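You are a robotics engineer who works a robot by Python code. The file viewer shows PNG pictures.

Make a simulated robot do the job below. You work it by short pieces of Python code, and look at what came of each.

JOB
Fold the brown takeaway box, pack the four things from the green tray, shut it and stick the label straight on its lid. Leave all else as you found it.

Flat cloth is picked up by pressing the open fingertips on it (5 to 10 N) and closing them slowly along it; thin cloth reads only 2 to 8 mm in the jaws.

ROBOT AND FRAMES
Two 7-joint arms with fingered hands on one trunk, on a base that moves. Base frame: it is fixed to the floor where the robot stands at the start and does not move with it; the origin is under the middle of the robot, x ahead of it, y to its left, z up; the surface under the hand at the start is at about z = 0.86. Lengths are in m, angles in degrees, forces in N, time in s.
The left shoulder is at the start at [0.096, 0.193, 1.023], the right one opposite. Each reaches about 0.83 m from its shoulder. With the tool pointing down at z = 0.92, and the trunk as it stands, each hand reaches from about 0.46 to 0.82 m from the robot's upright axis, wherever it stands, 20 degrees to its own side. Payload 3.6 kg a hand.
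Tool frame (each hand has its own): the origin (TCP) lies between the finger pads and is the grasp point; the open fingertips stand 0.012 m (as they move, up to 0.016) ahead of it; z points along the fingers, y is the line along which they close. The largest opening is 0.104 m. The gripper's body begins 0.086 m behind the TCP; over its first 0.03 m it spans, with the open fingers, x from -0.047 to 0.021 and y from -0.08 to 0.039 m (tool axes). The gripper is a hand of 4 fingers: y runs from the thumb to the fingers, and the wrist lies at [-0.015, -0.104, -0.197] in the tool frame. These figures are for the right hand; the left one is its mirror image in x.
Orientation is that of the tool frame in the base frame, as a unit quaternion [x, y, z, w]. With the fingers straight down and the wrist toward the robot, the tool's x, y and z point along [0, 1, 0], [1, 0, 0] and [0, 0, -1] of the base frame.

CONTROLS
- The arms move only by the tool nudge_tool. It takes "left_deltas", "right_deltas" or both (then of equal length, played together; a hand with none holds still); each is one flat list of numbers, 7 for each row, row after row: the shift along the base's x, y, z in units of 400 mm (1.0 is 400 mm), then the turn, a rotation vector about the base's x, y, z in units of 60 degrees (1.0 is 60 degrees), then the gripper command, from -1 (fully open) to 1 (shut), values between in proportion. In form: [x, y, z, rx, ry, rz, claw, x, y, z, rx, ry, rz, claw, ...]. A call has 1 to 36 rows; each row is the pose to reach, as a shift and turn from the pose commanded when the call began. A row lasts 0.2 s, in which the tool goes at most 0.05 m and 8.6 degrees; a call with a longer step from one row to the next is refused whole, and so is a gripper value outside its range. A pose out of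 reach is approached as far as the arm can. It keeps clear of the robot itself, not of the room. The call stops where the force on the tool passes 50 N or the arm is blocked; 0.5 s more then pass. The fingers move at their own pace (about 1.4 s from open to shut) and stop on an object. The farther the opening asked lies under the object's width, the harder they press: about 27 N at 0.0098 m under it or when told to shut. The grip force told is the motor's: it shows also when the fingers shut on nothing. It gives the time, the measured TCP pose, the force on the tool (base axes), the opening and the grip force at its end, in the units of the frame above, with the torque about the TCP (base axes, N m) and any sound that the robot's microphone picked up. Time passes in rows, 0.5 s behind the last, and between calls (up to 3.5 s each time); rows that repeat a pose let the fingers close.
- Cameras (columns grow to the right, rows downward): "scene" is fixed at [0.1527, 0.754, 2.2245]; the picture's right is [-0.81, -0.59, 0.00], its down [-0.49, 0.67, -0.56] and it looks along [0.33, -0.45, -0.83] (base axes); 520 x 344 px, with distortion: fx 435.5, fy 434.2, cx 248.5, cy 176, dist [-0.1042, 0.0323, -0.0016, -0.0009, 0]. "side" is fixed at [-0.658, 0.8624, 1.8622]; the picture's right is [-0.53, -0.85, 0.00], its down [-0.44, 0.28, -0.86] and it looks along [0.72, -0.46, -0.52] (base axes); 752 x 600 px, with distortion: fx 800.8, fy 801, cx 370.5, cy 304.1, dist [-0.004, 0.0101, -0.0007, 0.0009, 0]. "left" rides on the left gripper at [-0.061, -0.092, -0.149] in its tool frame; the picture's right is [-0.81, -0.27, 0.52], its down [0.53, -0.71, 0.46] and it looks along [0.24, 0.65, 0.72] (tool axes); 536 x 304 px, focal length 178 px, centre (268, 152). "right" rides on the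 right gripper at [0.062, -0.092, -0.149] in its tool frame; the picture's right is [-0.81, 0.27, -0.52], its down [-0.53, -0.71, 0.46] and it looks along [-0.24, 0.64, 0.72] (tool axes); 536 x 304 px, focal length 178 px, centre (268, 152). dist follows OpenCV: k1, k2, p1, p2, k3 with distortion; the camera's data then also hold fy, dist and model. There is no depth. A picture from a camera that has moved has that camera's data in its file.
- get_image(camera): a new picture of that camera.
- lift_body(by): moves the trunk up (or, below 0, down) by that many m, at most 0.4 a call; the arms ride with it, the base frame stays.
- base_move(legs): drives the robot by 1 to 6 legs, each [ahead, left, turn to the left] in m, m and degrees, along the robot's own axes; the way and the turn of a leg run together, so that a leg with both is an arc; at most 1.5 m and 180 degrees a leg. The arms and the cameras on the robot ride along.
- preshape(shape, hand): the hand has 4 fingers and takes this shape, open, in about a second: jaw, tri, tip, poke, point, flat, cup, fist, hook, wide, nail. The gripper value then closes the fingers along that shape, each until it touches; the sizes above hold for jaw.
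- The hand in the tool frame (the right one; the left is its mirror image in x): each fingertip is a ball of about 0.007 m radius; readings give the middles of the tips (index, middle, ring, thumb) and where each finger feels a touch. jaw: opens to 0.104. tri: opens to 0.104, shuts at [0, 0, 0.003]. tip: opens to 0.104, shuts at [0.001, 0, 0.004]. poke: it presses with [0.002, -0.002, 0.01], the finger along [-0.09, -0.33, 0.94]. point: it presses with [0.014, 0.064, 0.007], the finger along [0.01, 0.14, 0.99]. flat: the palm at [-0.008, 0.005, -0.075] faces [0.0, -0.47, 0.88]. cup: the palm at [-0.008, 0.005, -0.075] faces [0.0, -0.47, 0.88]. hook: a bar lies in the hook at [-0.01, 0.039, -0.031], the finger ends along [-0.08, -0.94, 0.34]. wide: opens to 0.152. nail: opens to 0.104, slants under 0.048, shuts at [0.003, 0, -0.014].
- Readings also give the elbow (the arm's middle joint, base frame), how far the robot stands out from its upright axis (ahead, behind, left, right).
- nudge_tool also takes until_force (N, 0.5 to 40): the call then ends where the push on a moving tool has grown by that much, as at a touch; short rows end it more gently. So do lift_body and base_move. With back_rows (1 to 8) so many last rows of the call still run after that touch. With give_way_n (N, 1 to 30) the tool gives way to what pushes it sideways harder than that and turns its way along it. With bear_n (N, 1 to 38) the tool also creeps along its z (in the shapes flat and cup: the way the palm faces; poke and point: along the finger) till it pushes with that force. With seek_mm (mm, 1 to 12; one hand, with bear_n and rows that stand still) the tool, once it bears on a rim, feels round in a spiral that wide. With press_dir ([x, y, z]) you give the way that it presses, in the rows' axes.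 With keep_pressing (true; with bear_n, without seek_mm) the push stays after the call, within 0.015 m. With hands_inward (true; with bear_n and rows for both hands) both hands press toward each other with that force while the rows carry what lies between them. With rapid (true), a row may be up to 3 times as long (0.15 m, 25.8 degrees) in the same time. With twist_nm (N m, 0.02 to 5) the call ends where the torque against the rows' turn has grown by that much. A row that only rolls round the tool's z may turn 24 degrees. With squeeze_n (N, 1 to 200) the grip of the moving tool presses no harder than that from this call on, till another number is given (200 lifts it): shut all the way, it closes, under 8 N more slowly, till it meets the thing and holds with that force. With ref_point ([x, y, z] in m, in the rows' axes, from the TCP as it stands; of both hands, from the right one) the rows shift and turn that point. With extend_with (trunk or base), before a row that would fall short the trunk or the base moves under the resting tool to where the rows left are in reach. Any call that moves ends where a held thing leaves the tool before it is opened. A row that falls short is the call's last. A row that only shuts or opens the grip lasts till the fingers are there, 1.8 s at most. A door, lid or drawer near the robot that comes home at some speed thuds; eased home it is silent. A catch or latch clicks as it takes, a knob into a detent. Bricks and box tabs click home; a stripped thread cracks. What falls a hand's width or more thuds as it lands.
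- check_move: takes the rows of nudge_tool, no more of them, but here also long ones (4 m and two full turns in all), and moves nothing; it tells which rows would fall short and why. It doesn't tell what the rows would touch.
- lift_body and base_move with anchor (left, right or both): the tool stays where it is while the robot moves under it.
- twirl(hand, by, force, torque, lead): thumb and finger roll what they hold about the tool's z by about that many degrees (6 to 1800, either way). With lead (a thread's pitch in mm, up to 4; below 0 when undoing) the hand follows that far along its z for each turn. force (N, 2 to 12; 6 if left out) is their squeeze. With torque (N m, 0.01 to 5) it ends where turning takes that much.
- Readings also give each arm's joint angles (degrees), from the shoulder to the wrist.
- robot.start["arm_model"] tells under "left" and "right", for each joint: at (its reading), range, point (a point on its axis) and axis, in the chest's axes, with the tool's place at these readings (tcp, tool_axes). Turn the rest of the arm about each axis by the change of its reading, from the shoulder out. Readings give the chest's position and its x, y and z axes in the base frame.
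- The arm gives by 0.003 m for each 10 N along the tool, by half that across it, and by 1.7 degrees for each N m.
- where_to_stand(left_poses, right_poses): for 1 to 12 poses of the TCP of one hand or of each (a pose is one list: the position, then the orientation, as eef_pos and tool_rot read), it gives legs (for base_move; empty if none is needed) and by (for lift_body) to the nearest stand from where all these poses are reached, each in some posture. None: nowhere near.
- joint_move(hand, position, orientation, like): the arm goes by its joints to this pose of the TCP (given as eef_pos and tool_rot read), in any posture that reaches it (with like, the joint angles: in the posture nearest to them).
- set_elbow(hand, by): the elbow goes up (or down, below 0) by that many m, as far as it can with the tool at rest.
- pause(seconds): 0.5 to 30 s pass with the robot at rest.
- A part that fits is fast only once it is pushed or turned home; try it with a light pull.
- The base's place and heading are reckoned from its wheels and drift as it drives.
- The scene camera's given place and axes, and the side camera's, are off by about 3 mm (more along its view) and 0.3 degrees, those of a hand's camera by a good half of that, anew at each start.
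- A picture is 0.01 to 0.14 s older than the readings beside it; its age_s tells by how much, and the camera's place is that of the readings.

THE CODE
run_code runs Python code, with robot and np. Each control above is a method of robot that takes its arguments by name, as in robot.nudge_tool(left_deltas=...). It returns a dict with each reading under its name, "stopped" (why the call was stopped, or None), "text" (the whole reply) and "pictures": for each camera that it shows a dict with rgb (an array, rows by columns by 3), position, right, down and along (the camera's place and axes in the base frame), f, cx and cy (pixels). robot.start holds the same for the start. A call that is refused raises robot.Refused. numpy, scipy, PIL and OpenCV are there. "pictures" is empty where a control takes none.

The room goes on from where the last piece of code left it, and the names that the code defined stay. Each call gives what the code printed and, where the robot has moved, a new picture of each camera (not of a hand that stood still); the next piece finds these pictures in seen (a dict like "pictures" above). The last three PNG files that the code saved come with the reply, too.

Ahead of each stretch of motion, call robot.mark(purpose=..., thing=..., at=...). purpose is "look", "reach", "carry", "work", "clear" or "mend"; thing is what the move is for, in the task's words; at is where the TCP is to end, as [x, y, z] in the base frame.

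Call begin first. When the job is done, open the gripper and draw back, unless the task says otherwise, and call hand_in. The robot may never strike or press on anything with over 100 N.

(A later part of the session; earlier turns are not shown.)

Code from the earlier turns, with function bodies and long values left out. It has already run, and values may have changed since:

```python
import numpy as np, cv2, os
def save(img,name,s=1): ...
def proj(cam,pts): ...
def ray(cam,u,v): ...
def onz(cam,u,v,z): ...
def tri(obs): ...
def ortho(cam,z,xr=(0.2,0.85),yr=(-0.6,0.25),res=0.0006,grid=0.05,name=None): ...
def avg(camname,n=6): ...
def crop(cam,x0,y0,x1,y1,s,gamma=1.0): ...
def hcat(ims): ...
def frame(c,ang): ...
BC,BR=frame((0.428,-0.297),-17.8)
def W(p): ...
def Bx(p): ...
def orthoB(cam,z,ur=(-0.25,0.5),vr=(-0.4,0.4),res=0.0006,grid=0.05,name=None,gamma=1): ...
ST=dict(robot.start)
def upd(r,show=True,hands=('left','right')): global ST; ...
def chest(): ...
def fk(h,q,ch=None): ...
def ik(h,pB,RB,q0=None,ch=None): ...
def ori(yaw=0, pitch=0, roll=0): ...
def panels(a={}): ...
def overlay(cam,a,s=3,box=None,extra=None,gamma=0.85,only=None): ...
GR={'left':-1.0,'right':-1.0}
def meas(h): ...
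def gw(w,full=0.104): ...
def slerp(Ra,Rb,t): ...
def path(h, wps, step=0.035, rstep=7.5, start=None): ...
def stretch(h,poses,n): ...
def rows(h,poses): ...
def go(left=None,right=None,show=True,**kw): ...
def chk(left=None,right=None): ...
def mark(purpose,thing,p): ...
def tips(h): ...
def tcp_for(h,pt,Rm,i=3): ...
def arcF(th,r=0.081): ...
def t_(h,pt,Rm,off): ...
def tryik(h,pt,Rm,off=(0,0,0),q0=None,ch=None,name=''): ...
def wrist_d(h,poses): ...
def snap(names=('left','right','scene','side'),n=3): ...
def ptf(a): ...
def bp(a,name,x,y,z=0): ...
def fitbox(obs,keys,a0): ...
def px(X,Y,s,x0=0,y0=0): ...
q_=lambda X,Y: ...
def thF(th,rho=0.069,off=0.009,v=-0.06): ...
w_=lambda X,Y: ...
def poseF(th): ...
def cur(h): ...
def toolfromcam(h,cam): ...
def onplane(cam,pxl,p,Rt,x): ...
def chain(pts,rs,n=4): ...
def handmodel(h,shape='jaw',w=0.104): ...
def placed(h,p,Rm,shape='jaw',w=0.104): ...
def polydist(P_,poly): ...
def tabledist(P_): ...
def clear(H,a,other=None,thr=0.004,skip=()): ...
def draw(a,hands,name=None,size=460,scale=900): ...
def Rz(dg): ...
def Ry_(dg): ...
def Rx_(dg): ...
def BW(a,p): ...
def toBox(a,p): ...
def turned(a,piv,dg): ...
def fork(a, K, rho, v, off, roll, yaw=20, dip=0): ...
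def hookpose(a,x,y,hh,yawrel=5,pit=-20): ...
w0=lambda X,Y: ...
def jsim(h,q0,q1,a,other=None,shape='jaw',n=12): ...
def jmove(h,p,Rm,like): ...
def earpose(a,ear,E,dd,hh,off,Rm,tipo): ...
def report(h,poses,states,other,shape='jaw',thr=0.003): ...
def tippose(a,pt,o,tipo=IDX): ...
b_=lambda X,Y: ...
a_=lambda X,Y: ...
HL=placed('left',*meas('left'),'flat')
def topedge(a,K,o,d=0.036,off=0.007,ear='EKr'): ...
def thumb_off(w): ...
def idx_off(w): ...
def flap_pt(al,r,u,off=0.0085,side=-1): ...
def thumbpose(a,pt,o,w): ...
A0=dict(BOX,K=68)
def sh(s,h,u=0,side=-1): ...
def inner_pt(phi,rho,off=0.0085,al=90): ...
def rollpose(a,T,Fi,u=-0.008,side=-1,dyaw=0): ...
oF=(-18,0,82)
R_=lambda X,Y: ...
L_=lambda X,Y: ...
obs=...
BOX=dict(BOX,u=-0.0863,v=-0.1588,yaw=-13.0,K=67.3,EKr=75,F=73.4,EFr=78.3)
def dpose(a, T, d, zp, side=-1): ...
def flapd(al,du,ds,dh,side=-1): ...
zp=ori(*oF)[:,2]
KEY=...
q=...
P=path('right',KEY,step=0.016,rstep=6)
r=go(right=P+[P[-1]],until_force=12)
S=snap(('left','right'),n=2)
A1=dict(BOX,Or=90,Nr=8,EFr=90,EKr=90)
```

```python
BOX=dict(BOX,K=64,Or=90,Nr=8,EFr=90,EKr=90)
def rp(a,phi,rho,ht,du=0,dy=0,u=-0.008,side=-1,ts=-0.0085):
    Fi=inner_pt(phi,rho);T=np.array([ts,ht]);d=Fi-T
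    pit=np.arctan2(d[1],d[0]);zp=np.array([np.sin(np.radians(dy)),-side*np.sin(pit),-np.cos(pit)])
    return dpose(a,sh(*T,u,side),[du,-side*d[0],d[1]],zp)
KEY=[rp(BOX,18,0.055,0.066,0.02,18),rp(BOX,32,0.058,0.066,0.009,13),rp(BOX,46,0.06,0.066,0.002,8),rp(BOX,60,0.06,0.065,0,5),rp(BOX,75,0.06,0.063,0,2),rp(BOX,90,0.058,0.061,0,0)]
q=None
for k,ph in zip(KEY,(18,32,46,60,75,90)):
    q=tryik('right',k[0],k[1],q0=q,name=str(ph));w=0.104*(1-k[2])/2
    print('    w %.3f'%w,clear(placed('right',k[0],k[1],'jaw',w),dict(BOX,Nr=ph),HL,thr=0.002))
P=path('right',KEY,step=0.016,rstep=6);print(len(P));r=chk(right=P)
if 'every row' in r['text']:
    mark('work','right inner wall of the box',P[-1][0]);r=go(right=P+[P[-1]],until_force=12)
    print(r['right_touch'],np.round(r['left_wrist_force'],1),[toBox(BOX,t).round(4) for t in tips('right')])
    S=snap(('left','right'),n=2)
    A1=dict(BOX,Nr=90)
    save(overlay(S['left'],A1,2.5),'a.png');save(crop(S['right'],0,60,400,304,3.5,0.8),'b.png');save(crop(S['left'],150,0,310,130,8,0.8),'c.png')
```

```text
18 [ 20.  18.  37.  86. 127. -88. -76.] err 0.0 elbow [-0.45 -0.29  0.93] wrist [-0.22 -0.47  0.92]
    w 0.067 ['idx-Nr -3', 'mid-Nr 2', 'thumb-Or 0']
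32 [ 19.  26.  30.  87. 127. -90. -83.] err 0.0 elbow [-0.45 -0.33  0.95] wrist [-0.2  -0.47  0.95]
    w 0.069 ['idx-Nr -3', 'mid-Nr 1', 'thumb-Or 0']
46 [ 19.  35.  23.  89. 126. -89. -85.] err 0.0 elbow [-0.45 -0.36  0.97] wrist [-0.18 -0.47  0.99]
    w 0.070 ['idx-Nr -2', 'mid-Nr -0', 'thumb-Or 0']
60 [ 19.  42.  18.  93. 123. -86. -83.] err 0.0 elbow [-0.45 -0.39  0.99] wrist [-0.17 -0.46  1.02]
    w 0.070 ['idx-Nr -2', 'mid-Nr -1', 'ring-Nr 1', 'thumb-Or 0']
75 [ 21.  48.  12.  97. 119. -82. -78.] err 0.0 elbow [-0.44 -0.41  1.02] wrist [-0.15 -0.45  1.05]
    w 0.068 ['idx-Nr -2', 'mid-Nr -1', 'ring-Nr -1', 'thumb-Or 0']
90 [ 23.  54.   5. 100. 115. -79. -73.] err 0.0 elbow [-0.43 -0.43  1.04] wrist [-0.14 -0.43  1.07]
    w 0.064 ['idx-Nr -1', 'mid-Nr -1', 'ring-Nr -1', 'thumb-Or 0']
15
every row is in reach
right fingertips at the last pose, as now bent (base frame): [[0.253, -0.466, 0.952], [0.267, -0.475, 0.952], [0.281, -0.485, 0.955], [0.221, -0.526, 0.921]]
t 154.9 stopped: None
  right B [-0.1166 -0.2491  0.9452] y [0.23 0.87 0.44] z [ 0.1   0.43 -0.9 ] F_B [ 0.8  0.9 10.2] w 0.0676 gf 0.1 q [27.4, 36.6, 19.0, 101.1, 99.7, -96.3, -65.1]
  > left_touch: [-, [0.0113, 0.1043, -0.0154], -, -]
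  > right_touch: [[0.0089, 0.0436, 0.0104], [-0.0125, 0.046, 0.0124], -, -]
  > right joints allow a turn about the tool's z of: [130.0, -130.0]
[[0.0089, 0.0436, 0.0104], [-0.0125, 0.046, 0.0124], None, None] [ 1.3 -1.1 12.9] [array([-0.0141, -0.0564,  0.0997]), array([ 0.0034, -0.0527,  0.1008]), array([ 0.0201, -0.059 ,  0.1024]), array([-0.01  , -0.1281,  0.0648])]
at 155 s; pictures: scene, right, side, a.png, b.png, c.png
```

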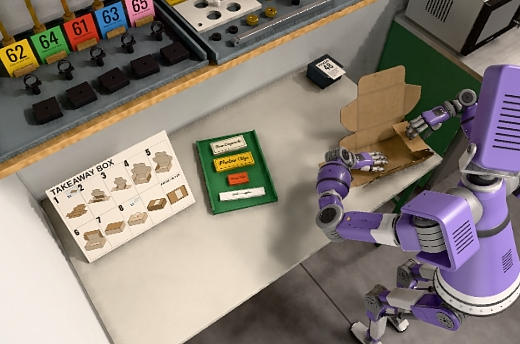

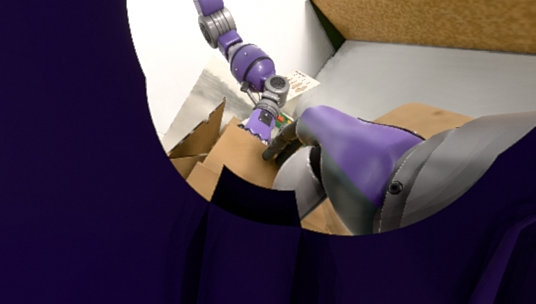

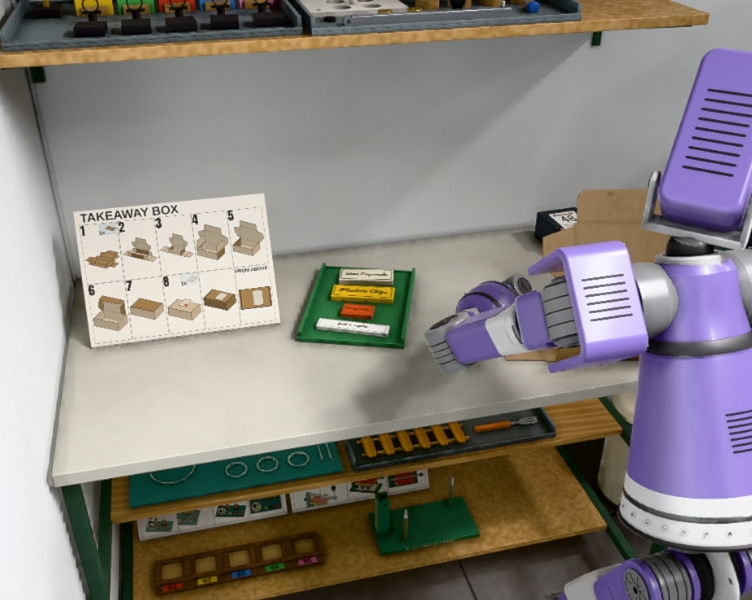

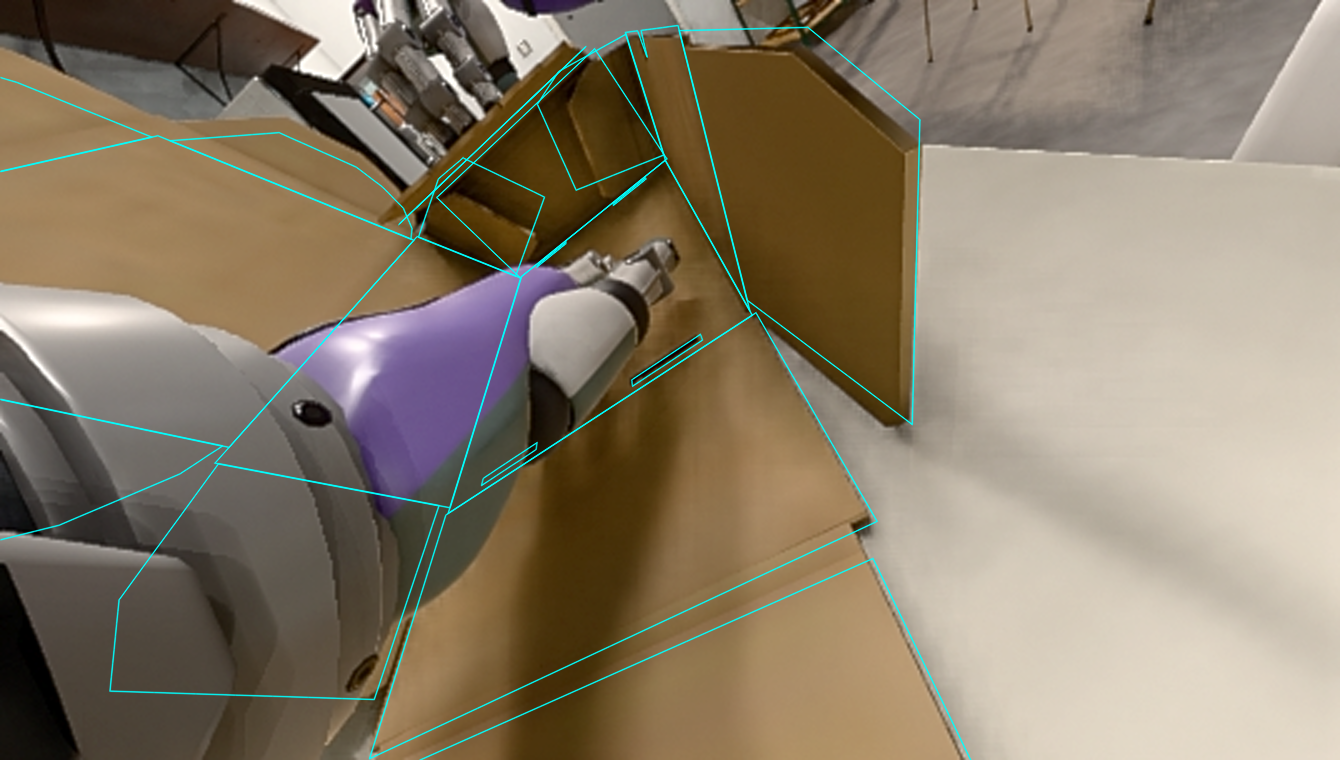

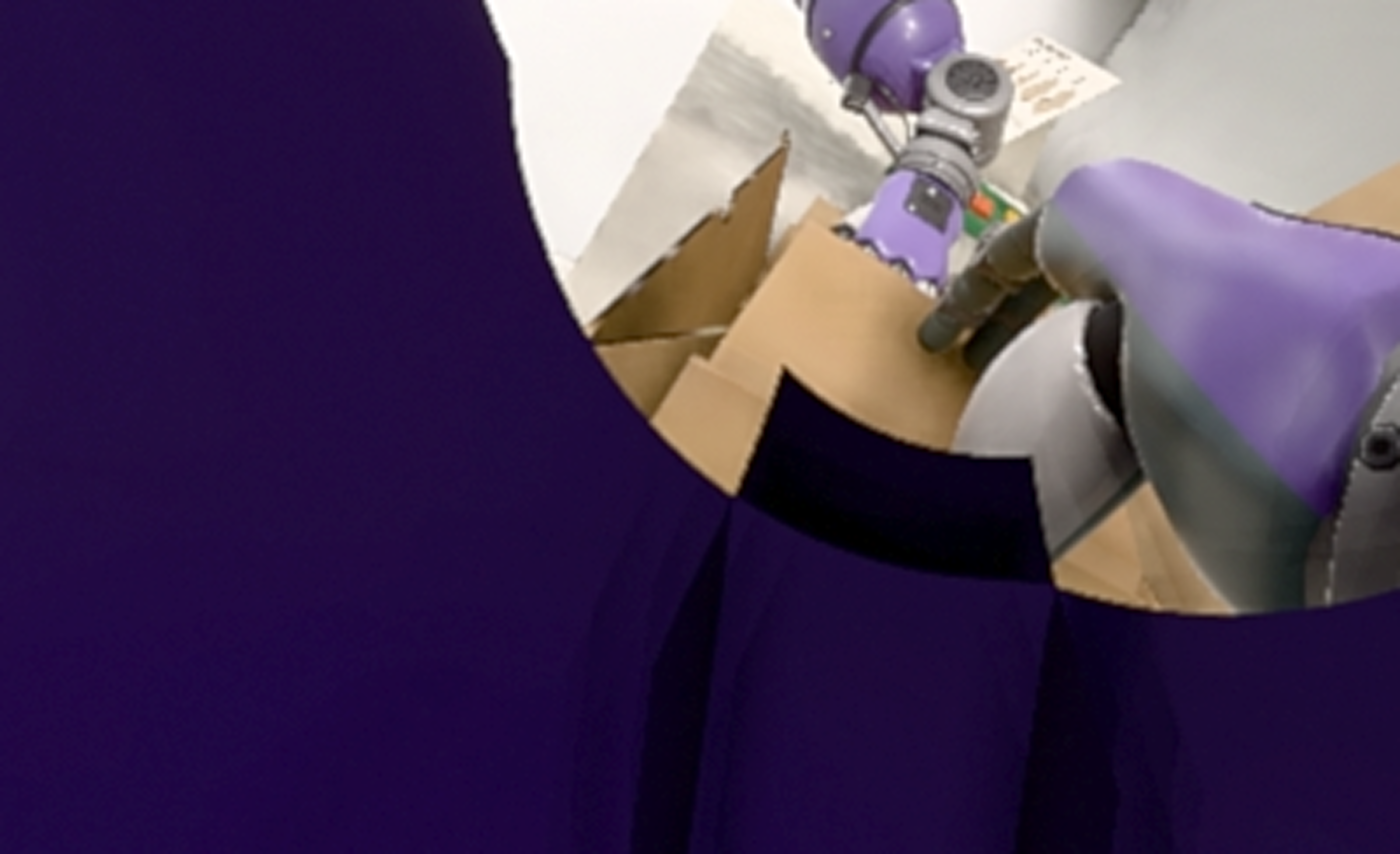

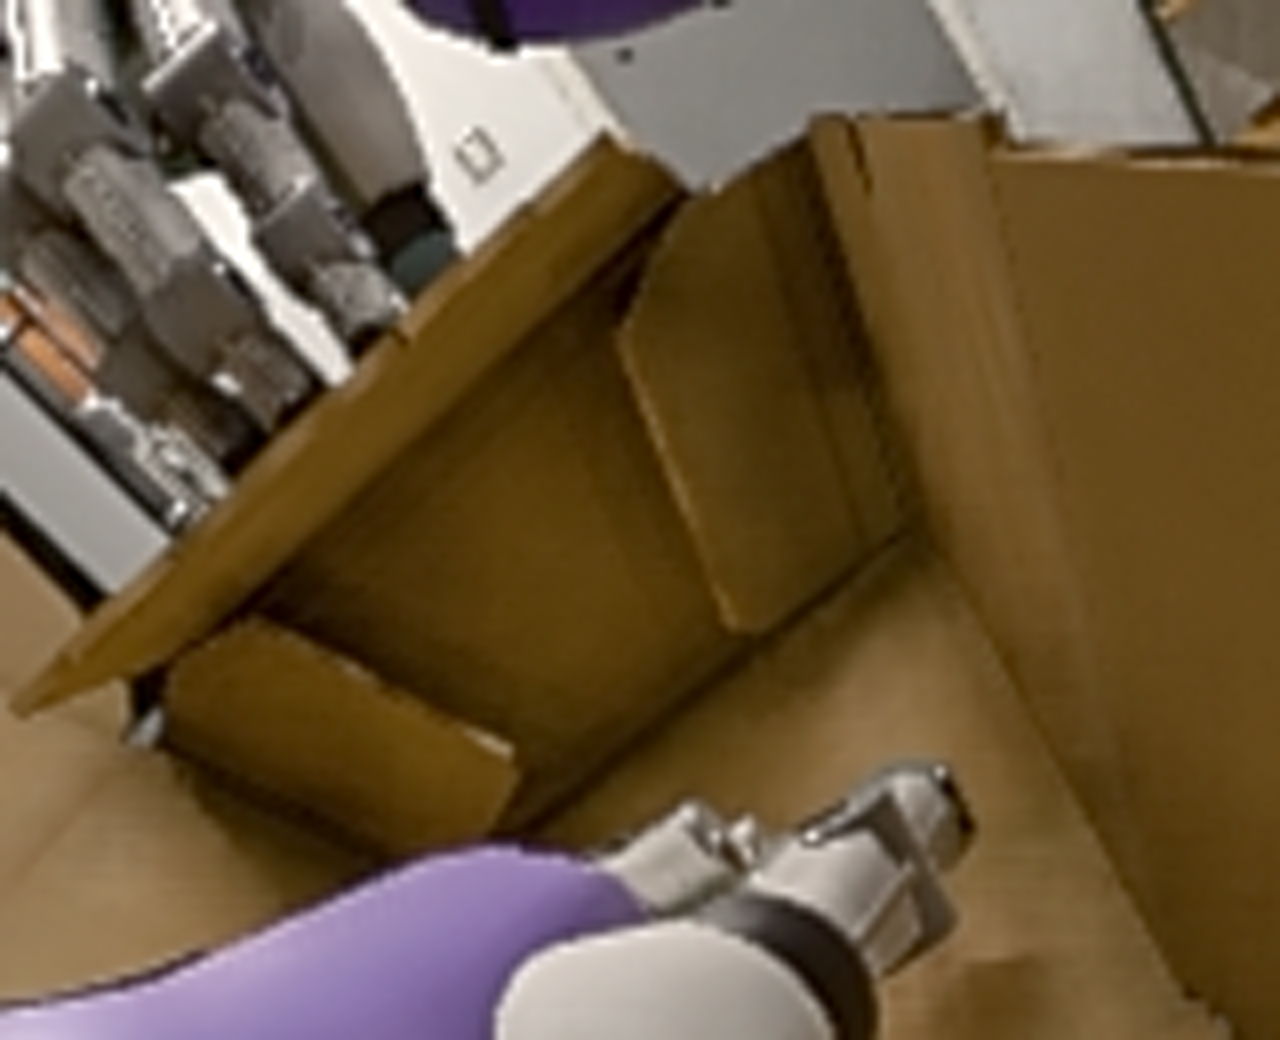

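```python
L_=lambda X,Y:px(X,Y,8,150,0);R_=lambda X,Y:px(X,Y,3.5,0,60);L2=lambda X,Y:px(X,Y,2.5,0,0)
obs=[(S['left'],'EKr',(.141,-.19),L_(265,615)),(S['left'],'EKr',(.081,-.19),L_(515,755)),
(S['left'],'EFr',(-.141,-.19),L_(620,335)),(S['left'],'EFr',(-.081,-.19),L_(745,635)),(S['left'],'F',(-.158,-.118),L_(810,122)),
(S['left'],'Nr',(.071,-.29),L_(15,712)),(S['left'],'Nr',(-.071,-.29),L_(608,135)),(S['left'],'Or',(-.078,-.204),L_(692,195)),
(S['right'],'Nr',(-.071,-.29),R_(810,218)),(S['right'],'Or',(-.078,-.204),R_(696,356)),(S['right'],'F',(-.158,-.118),R_(590,338)),
(S['left'],'K',(.158,-.113),L_(135,742)),(S['left'],'Ol',(-.078,.204),L2(866,520)),(S['left'],'floor',(-.0765,-.118),L_(925,520))]
a=fitbox(obs,['u','v','yaw','K','EKr','F','EFr','Or','Nr'],dict(BOX,Nr=85,EFr=125,EKr=125))
save(overlay(S['left'],a,6,(100,0,330,140)),'a.png')
save(overlay(S['right'],a,4,(120,60,360,240)),'b.png')
for e,s in (('EFr',-1),('EKr',1)):
    print(e,[toBox(a,bp(a,e,s*x,y)).round(4) for x,y in ((.157,-.118),(.153,-.168),(.141,-.19),(.081,-.19))])
print([toBox(a,bp(a,'Nr',0,y)).round(4) for y in (-.21,-.29)],toBox(a,bp(a,'Or',0,-.204)))
print(ST['right_ft_torque'])
```

```text
{'u': -0.0856, 'v': -0.1605, 'yaw': -13.1566, 'K': 69.5502, 'EKr': 127.3558, 'F': 73.1988, 'EFr': 140.0496, 'Or': 98.6021, 'Nr': 75.3723} res [-1.9 -0.9  1.2  0.4 -0.7 -2.3 -0.1 -0.  -1.4 -2.   0.  -0.5  0.3 -0.6  1.4 -3.8  1.1  1.8  2.2 -0.2  0.6  0.5  0.2 -0.8  0.  -0.2  0.3 -0.5]
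EFr [array([-0.0998, -0.118 ,  0.0771]), array([-0.0679, -0.0797,  0.0825]), array([-0.0509, -0.0628,  0.0751]), array([-0.0335, -0.0628,  0.0177])]
EKr [array([ 0.1046, -0.118 ,  0.0754]), array([ 0.066 , -0.0877,  0.0856]), array([ 0.0454, -0.0743,  0.0804]), array([ 0.0244, -0.0743,  0.0242])]
[array([-0.    , -0.1042,  0.0862]), array([-0.    , -0.0247,  0.0946])] [ 0.     -0.1086  0.0821]
[0.35, -0.32, -0.05]
at 155 s; pictures: a.png, b.png
```

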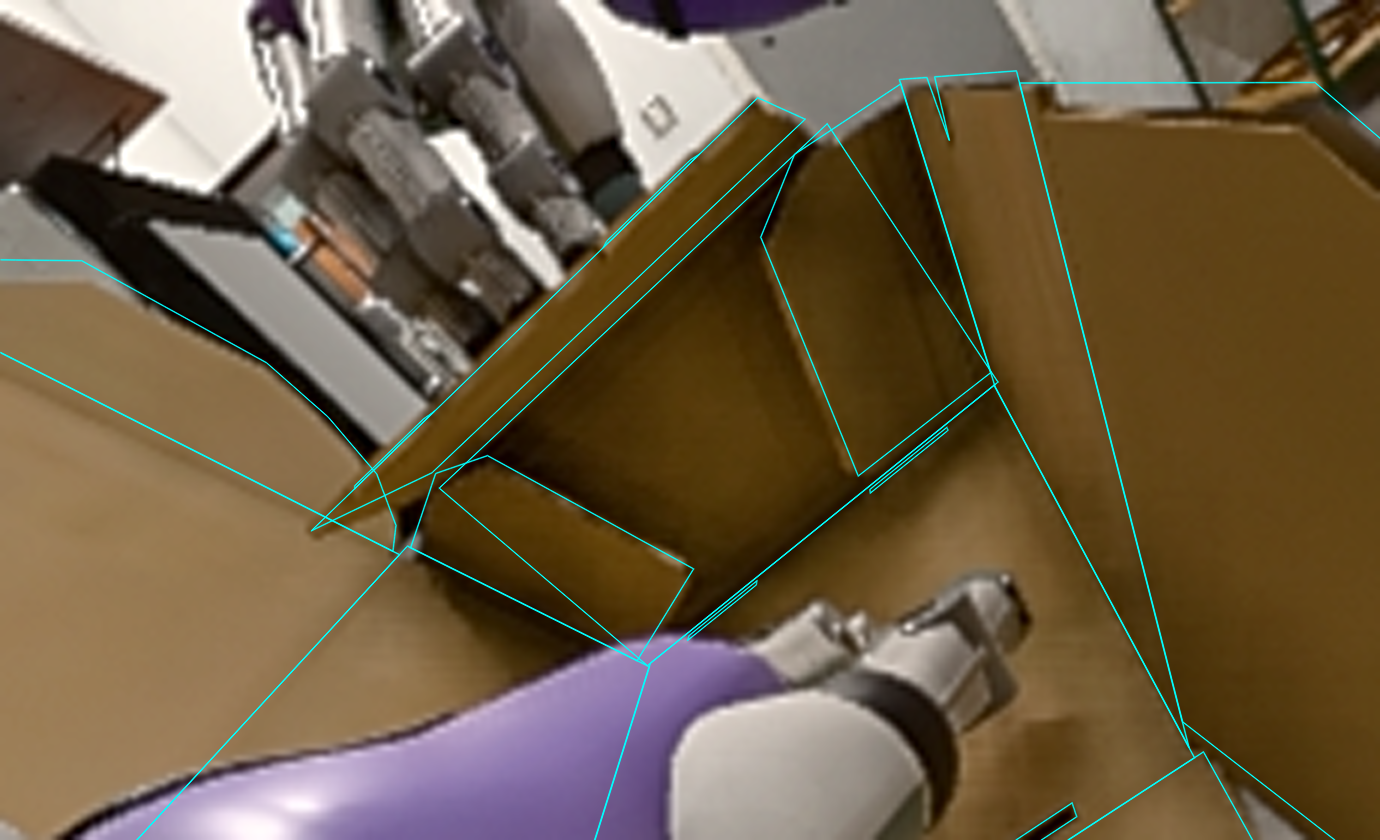

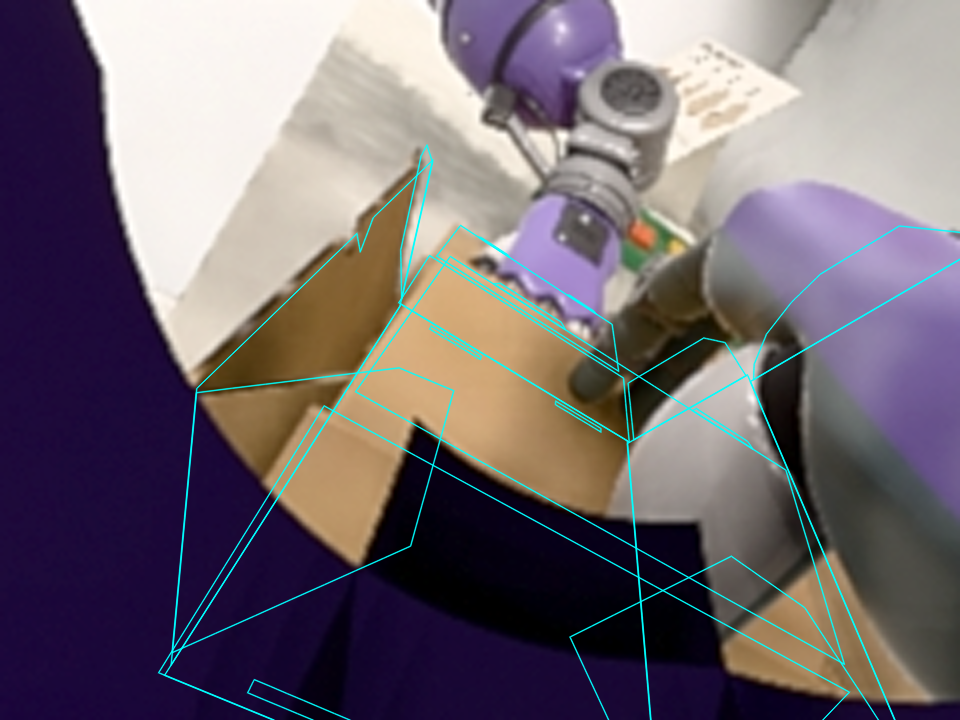

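```python
Sa=snap(('left',),n=4)
r=upd(robot.pause(seconds=4),show=False);print(r['time_s'],(np.array(r['right_mean force'])@BR@Rz(BOX['yaw'])).round(2),r['right_touch'])
Sb=snap(('left',),n=4)
save(np.vstack([crop(Sa['left'],0,0,310,130,4,0.8),crop(Sb['left'],0,0,310,130,4,0.8)]),'a.png')
obs=[(Sb['left'],'Wr',(.302,-.11),L2(155,122))]
print(np.abs(Sa['left']['rgb'].astype(float)-Sb['left']['rgb']).mean())
d=np.abs(Sa['left']['rgb'].astype(float)-Sb['left']['rgb']).mean(2)
save(np.clip(d*12,0,255)[:,:,None].repeat(3,2),'b.png',2)
```

```text
158.9 [ 0.5   3.13 12.92] [None, [-0.0113, 0.0381, 0.0121], None, None]
1.659762454176486
at 159 s; pictures: scene, right, side, a.png, b.png
```

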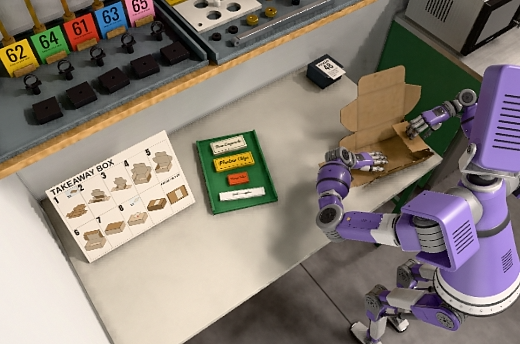

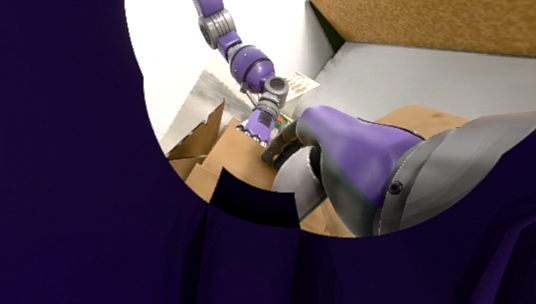

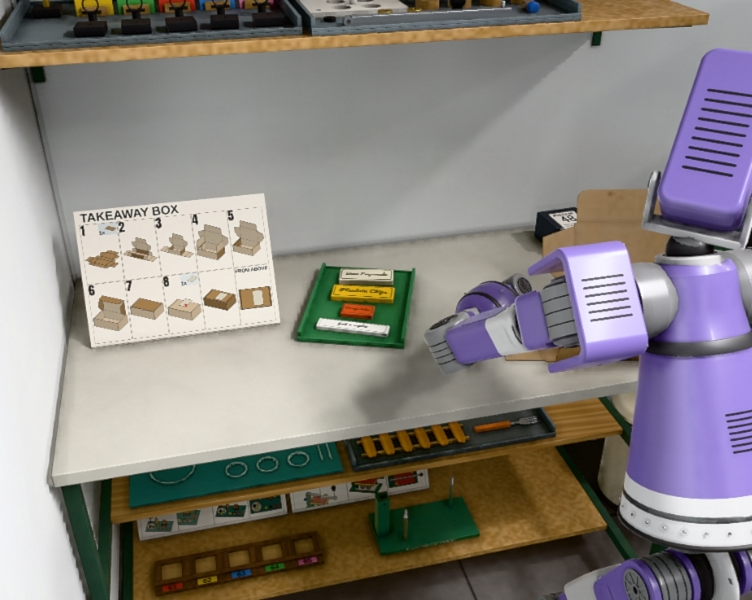

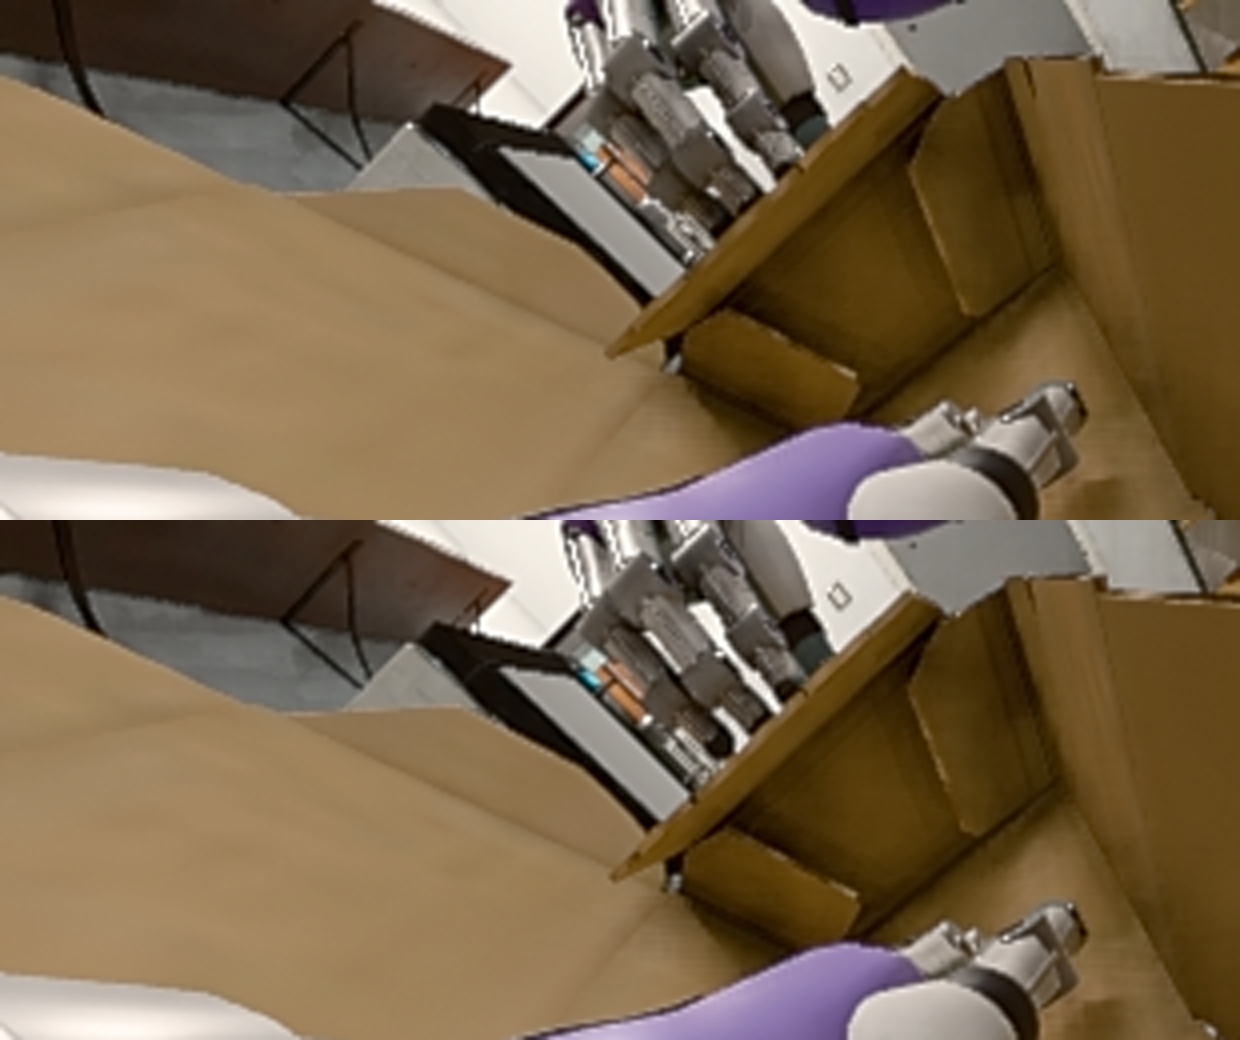

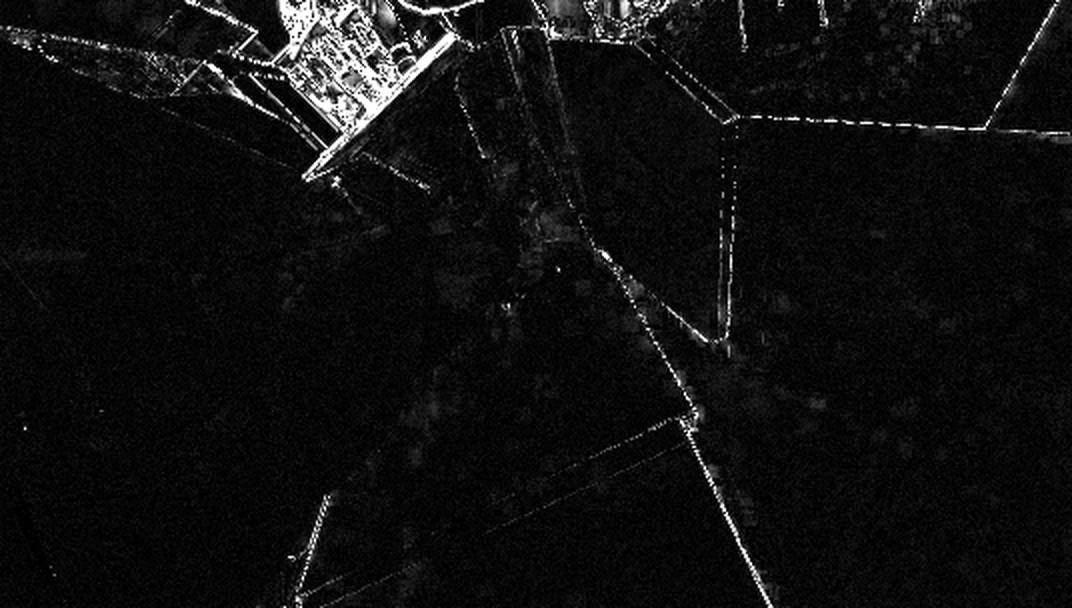

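```python
obs=[(Sb['left'],'EKr',(.141,-.19),px(735,828-520,4,0,0)),(Sb['left'],'EKr',(.081,-.19),px(858,897-520,4,0,0)),
(Sb['left'],'EFr',(-.141,-.19),px(910,687-520,4,0,0)),(Sb['left'],'EFr',(-.081,-.19),px(975,836-520,4,0,0)),(Sb['left'],'F',(-.158,-.118),px(1006,580-520,4,0,0)),
(Sb['left'],'Nr',(.071,-.29),px(612,878-520,4,0,0)),(Sb['left'],'Nr',(-.071,-.29),px(910,592-520,4,0,0)),(Sb['left'],'Or',(-.078,-.204),px(946,617-520,4,0,0)),
(Sb['left'],'L',(.308,-.11),px(270,712-520,4,0,0))]
a=fitbox(obs,['K','EKr','F','EFr','Or','Nr'],dict(a,u=-0.0862,v=-0.1595))
BOX=dict(a)
S=snap(('left','scene','right'),n=2)
save(overlay(S['left'],BOX,2.5),'a.png');save(overlay(S['scene'],dict(BOX,v=BOX['v']+0.019),7,(300,50,470,200)),'b.png')
print(toBox(BOX,meas('left')[0]),Rz(-BOX['yaw'])@meas('left')[1],[toBox(BOX,t).round(4) for t in tips('right')],ST['right_grip_width'])
```

```text
{'K': 66.8352, 'EKr': 126.4156, 'F': 74.4197, 'EFr': 140.5362, 'Or': 101.5202, 'Nr': 73.5017} res [-4.4 -1.2  0.  -1.  -0.6 -1.8  0.1  0.5 -2.2 -2.  -0.7  0.9  0.4 -0.4  2.  -3.7 -4.2 -1.3]
[-0.0169  0.1278 -0.0351] [[ 0.9995  0.0278  0.0137]
 [ 0.0301 -0.9742 -0.2238]
 [ 0.0072  0.2241 -0.9745]] [array([-0.0163, -0.056 ,  0.099 ]), array([ 0.001 , -0.0571,  0.0992]), array([ 0.0181, -0.0573,  0.103 ]), array([-0.0127, -0.1271,  0.064 ])] 0.0637
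at 159 s; pictures: a.png, b.png
```

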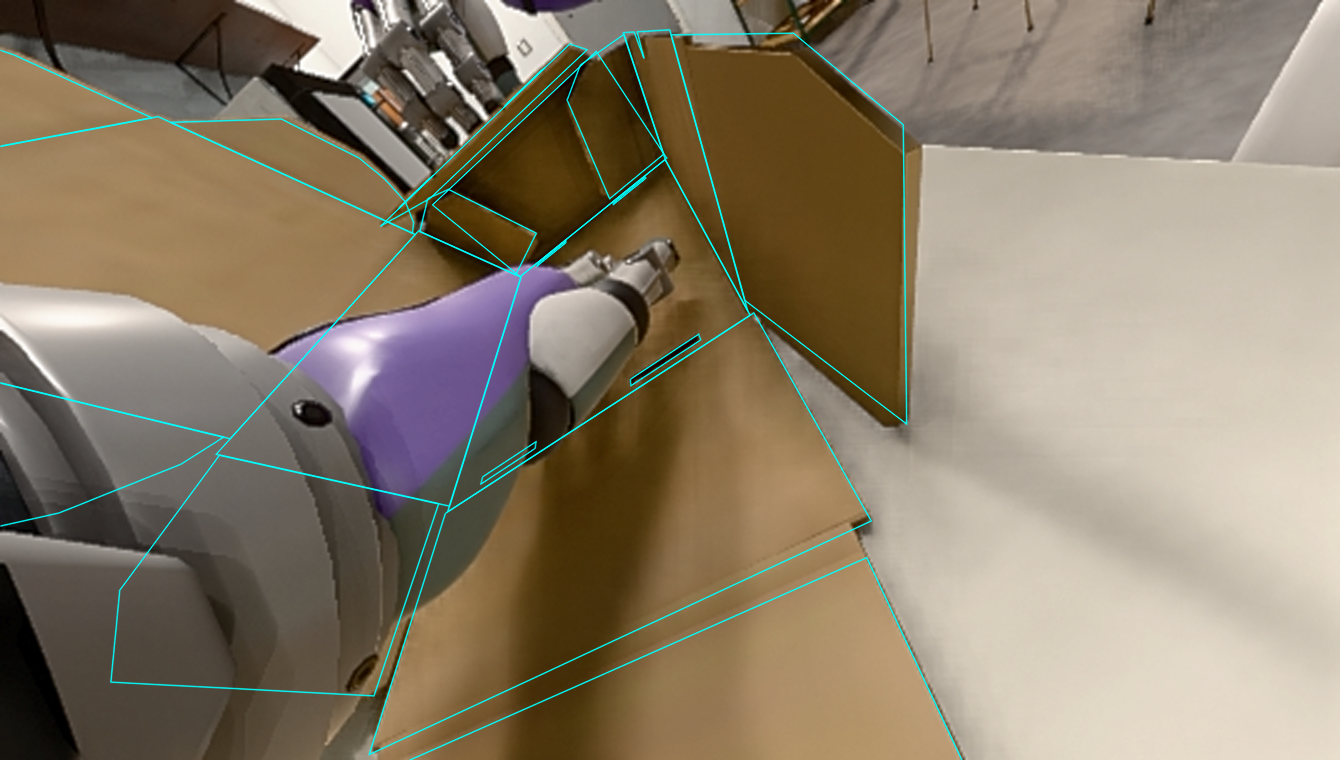

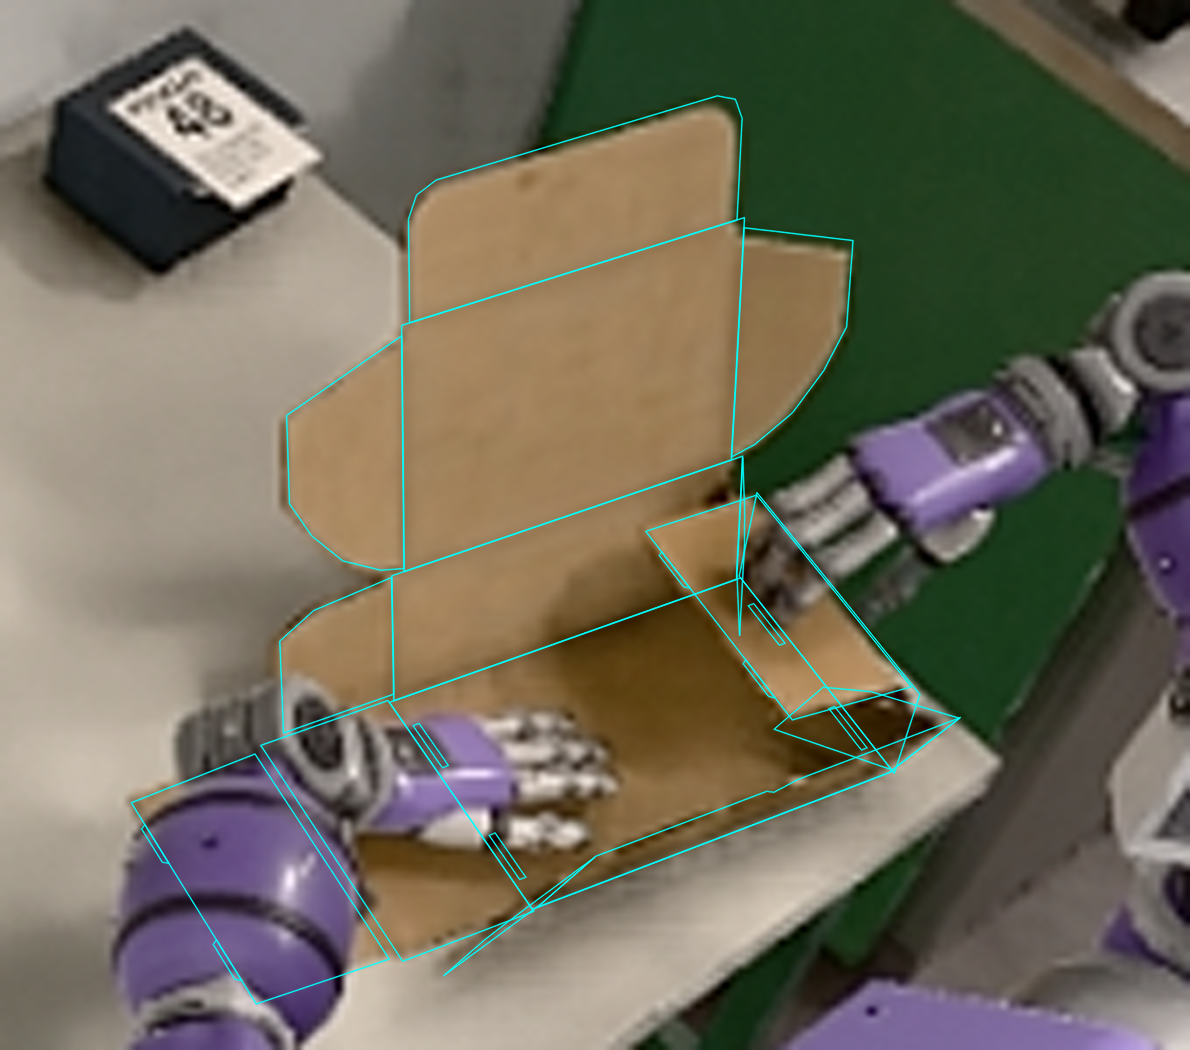

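```python
HR=placed('right',*meas('right'),'jaw',0.064)
def mirx(v): return np.array(v)*[-1,1,1]
wS=0.085
for o in ((10,-15,-55),(10,-20,-65),(20,-20,-55),(0,-20,-60)):
    print(o);q=None
    for E,dd in ((-15,0.056),(0,0.054),(45,0.05),(90,0.048),(120,0.048),(140,0.048)):
        p,Rm=earpose(BOX,'EKl',E,dd,0.052,0.0085,ori(*o),mirx(idx_off(wS)))
        q=tryik('left',p,Rm,q0=q,name=str(E))
        print('    ',toBox(BOX,p).round(3),wrist_d('left',[(p,Rm,0)]),clear(placed('left',p,Rm,'jaw',wS),dict(BOX,EKl=max(E,0)),HR,thr=0.004))
```

```text
(10, -15, -55)
-15 [ 67.  31. -55.  83.  87. -42.  32.] err 0.0 elbow [-0.25  0.35  1.03] wrist [-0.02  0.19  1.02]
     [0.069 0.178 0.043] [0.488] ['idx-EKl 3']
0 [ 65.  34. -54.  88.  85. -42.  34.] err 0.0 elbow [-0.26  0.36  1.03] wrist [-0.03  0.19  1.02]
     [0.056 0.18  0.049] [0.474] ['idx-EKl -8', 'mid-EKl -1']
45 [ 63.  38. -54.  99.  78. -42.  44.] err 0.0 elbow [-0.28  0.38  1.03] wrist [-0.07  0.19  1.04]
     [0.021 0.168 0.064] [0.435] ['idx-EKl 0']
90 [ 61.  36. -54. 105.  69. -43.  54.] err 0.0 elbow [-0.28  0.38  1.02] wrist [-0.09  0.16  1.04]
     [0.004 0.135 0.071] [0.412] ['idx-EKl 0']
120 [ 61.  32. -55. 105.  64. -44.  58.] err 0.0 elbow [-0.28  0.36  1.01] wrist [-0.09  0.14  1.04]
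     [0.006 0.11  0.07 ] [0.413] ['idx-EKl 0']
140 [ 62.  30. -56. 103.  62. -44.  59.] err 0.0 elbow [-0.27  0.34  1.01] wrist [-0.09  0.12  1.04]
     [0.014 0.095 0.067] [0.421] ['idx-EKl -0', 'mid-EKl 3']
(10, -20, -65)
-15 [ 66.  28. -52.  72. 109. -47.  11.] err 0.0 elbow [-0.25  0.34  1.02] wrist [0.   0.21 0.98]
     [0.07  0.183 0.042] [0.522] ['ring-table 1']
0 [ 62.  29. -47.  76. 104. -49.  14.] err 0.0 elbow [-0.27  0.34  1.01] wrist [-0.01  0.22  0.99]
     [0.057 0.185 0.048] [0.508] ['idx-EKl -5', 'mid-EKl 1']
45 [ 57.  33. -45.  89.  97. -47.  23.] err 0.0 elbow [-0.29  0.36  1.  ] wrist [-0.04  0.21  1.  ]
     [0.022 0.172 0.062] [0.469] ['idx-EKl 0']
90 [ 55.  32. -46.  96.  90. -44.  32.] err 0.0 elbow [-0.3   0.36  1.  ] wrist [-0.07  0.18  1.01]
     [0.005 0.139 0.07 ] [0.445] ['idx-EKl 0']
120 [ 55.  30. -48.  96.  85. -43.  36.] err 0.0 elbow [-0.29  0.35  0.99] wrist [-0.07  0.16  1.01]
     [0.007 0.114 0.069] [0.444] ['idx-EKl 0', 'mid-EKl 4']
140 [ 56.  27. -48.  94.  83. -43.  36.] err 0.0 elbow [-0.29  0.33  0.99] wrist [-0.07  0.14  1.01]
     [0.015 0.099 0.066] [0.452] ['idx-EKl -0', 'mid-EKl 1', 'ring-EKl 2']
(20, -20, -55)
-15 [ 59.  28. -44.  88.  72. -48.  44.] err 0.0 elbow [-0.27  0.34  1.  ] wrist [-0.03  0.18  1.02]
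     [0.069 0.173 0.046] [0.473] ['idx-EKl 2']
0 [ 58.  30. -44.  92.  71. -48.  46.] err 0.0 elbow [-0.28  0.35  1.  ] wrist [-0.05  0.18  1.03]
     [0.056 0.175 0.051] [0.459] ['idx-EKl -9', 'mid-EKl -3', 'ring-EKl 3']
45 [ 55.  33. -44. 103.  66. -49.  55.] err 0.0 elbow [-0.3   0.36  1.  ] wrist [-0.08  0.18  1.04]
     [0.021 0.163 0.066] [0.42] ['idx-EKl 0']
90 [ 53.  31. -45. 109.  58. -50.  63.] err 0.0 elbow [-0.3   0.35  0.99] wrist [-0.11  0.15  1.05]
     [0.004 0.13  0.073] [0.398] ['idx-EKl 0']
120 [ 54.  28. -47. 108.  53. -51.  66.] err 0.0 elbow [-0.3   0.34  0.98] wrist [-0.11  0.13  1.05]
     [0.006 0.105 0.072] [0.4] ['idx-EKl 0']
140 [ 55.  25. -49. 106.  52. -51.  67.] err 0.0 elbow [-0.29  0.32  0.98] wrist [-0.11  0.11  1.04]
     [0.014 0.09  0.069] [0.408] ['idx-EKl -0']
(0, -20, -60)
-15 [ 73.  23. -53.  60. 109. -60.   3.] err 0.0 elbow [-0.22  0.31  1.04] wrist [0.04 0.21 1.  ]
     [0.073 0.19  0.044] [0.549] ['ring-table 2']
0 [ 69.  25. -48.  66. 105. -61.   7.] err 0.0 elbow [-0.24  0.32  1.03] wrist [0.03 0.22 1.01]
     [0.06  0.192 0.049] [0.535] ['idx-EKl -3', 'mid-EKl 4']
45 [ 64.  30. -46.  81. 100. -59.  15.] err 0.0 elbow [-0.26  0.35  1.02] wrist [-0.01  0.21  1.02]
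     [0.025 0.18  0.064] [0.496] ['idx-EKl 0']
90 [ 62.  30. -47.  88.  95. -56.  23.] err 0.0 elbow [-0.27  0.35  1.01] wrist [-0.03  0.18  1.03]
     [0.008 0.147 0.072] [0.471] ['idx-EKl 0']
120 [ 62.  27. -48.  89.  91. -55.  26.] err 0.0 elbow [-0.26  0.33  1.01] wrist [-0.03  0.16  1.03]
     [0.01  0.122 0.071] [0.471] ['idx-EKl 0']
140 [ 63.  24. -49.  86.  90. -55.  26.] err 0.0 elbow [-0.26  0.32  1.01] wrist [-0.03  0.14  1.03]
     [0.018 0.107 0.067] [0.478] ['idx-EKl -0', 'mid-EKl 1', 'ring-EKl 2']
at 159 s; pictures: none, as the robot has not moved
```

```python
oS=(10,-15,-55);RS=Rz(BOX['yaw'])@ori(*oS)
p0,Rc=cur('left')
KEY=[(BW(BOX,[-0.017,0.145,-0.005]),Rc,-1),(BW(BOX,[-0.01,0.20,0.05]),slerp(Rc,RS,0.25),-1),(BW(BOX,[0.01,0.235,0.075]),slerp(Rc,RS,0.6),-1)]
P=path('left',KEY,step=0.035)
for (p,Rm,g) in P: print(toBox(BOX,p).round(3),clear(placed('left',p,Rm,'flat'),BOX,HR,thr=0.01))
print('wide',clear(placed('left',*P[-1][:2],'jaw',0.152),BOX,HR,thr=0.02))
r=chk(left=P)
if 'every row' in r['text']:
    mark('reach','back left ear of the box',P[-1][0]);go(left=P)
    r=upd(robot.preshape(shape='wide',hand='left'));GR['left']=-1
    print(r['left_fingertips'],r['left_grip_width'],r['right_wrist_force'])
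    S=snap(('left','right'),n=2)
    save(overlay(S['left'],BOX,2.5),'a.png');save(overlay(S['right'],BOX,4,(120,0,360,240)),'b.png')
```

```text
[-0.017  0.145 -0.005] []
[-0.015  0.159  0.009] []
[-0.013  0.172  0.022] []
[-0.012  0.186  0.036] []
[-0.01  0.2   0.05] []
[-0.006  0.207  0.055] []
[-0.002  0.214  0.06 ] []
[0.002 0.221 0.065] []
[0.006 0.228 0.07 ] []
[0.01  0.235 0.075] []
wide ['ring-EKl 13']
every row is in reach
left fingertips at the last pose, as now bent (base frame): [[0.468, -0.304, 0.967], [0.486, -0.31, 0.95], [0.502, -0.296, 0.939], [0.443, -0.268, 0.996]]
t 161.9 stopped: None
  left B [-0.0245  0.069   0.9255] y [ 0.66 -0.74  0.15] z [-0.39 -0.5  -0.77] F_B [-0.1 -0.7  0.3] w 0.0961 gf 0.2 q [72.8, 40.9, -57.7, 84.5, 111.1, -56.5, -19.2]
  > right_touch: [-, [-0.0124, 0.0378, 0.0124], -, -]
  > left joints allow a turn about the tool's z of: [70.0, -180.0]
t 162.8 stopped: None
  left B [-0.0243  0.0693  0.9254] y [ 0.66 -0.74  0.15] z [-0.39 -0.5  -0.77] F_B [-0.5  0.6  0.7] w 0.1272 gf 0.0 q [72.8, 40.9, -57.7, 84.5, 111.1, -56.5, -19.2]
  right B [-0.1181 -0.2478  0.945 ] y [0.23 0.87 0.45] z [ 0.1   0.43 -0.9 ] F_B [ 0.2  1.5 11.8] w 0.0638 gf 0.1 q [27.5, 36.6, 19.1, 101.4, 99.9, -96.3, -65.1]
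  > right_touch: [-, [-0.0116, 0.039, 0.0113], -, -]
[[-0.0061, 0.0821, -0.0151], [0.0106, 0.0849, -0.013], [0.0279, 0.0844, -0.018], [-0.0115, -0.0733, -0.0086]] 0.1272 [0.7, 1.4, 11.8]
at 163 s; pictures: scene, left, side, a.png, b.png
```

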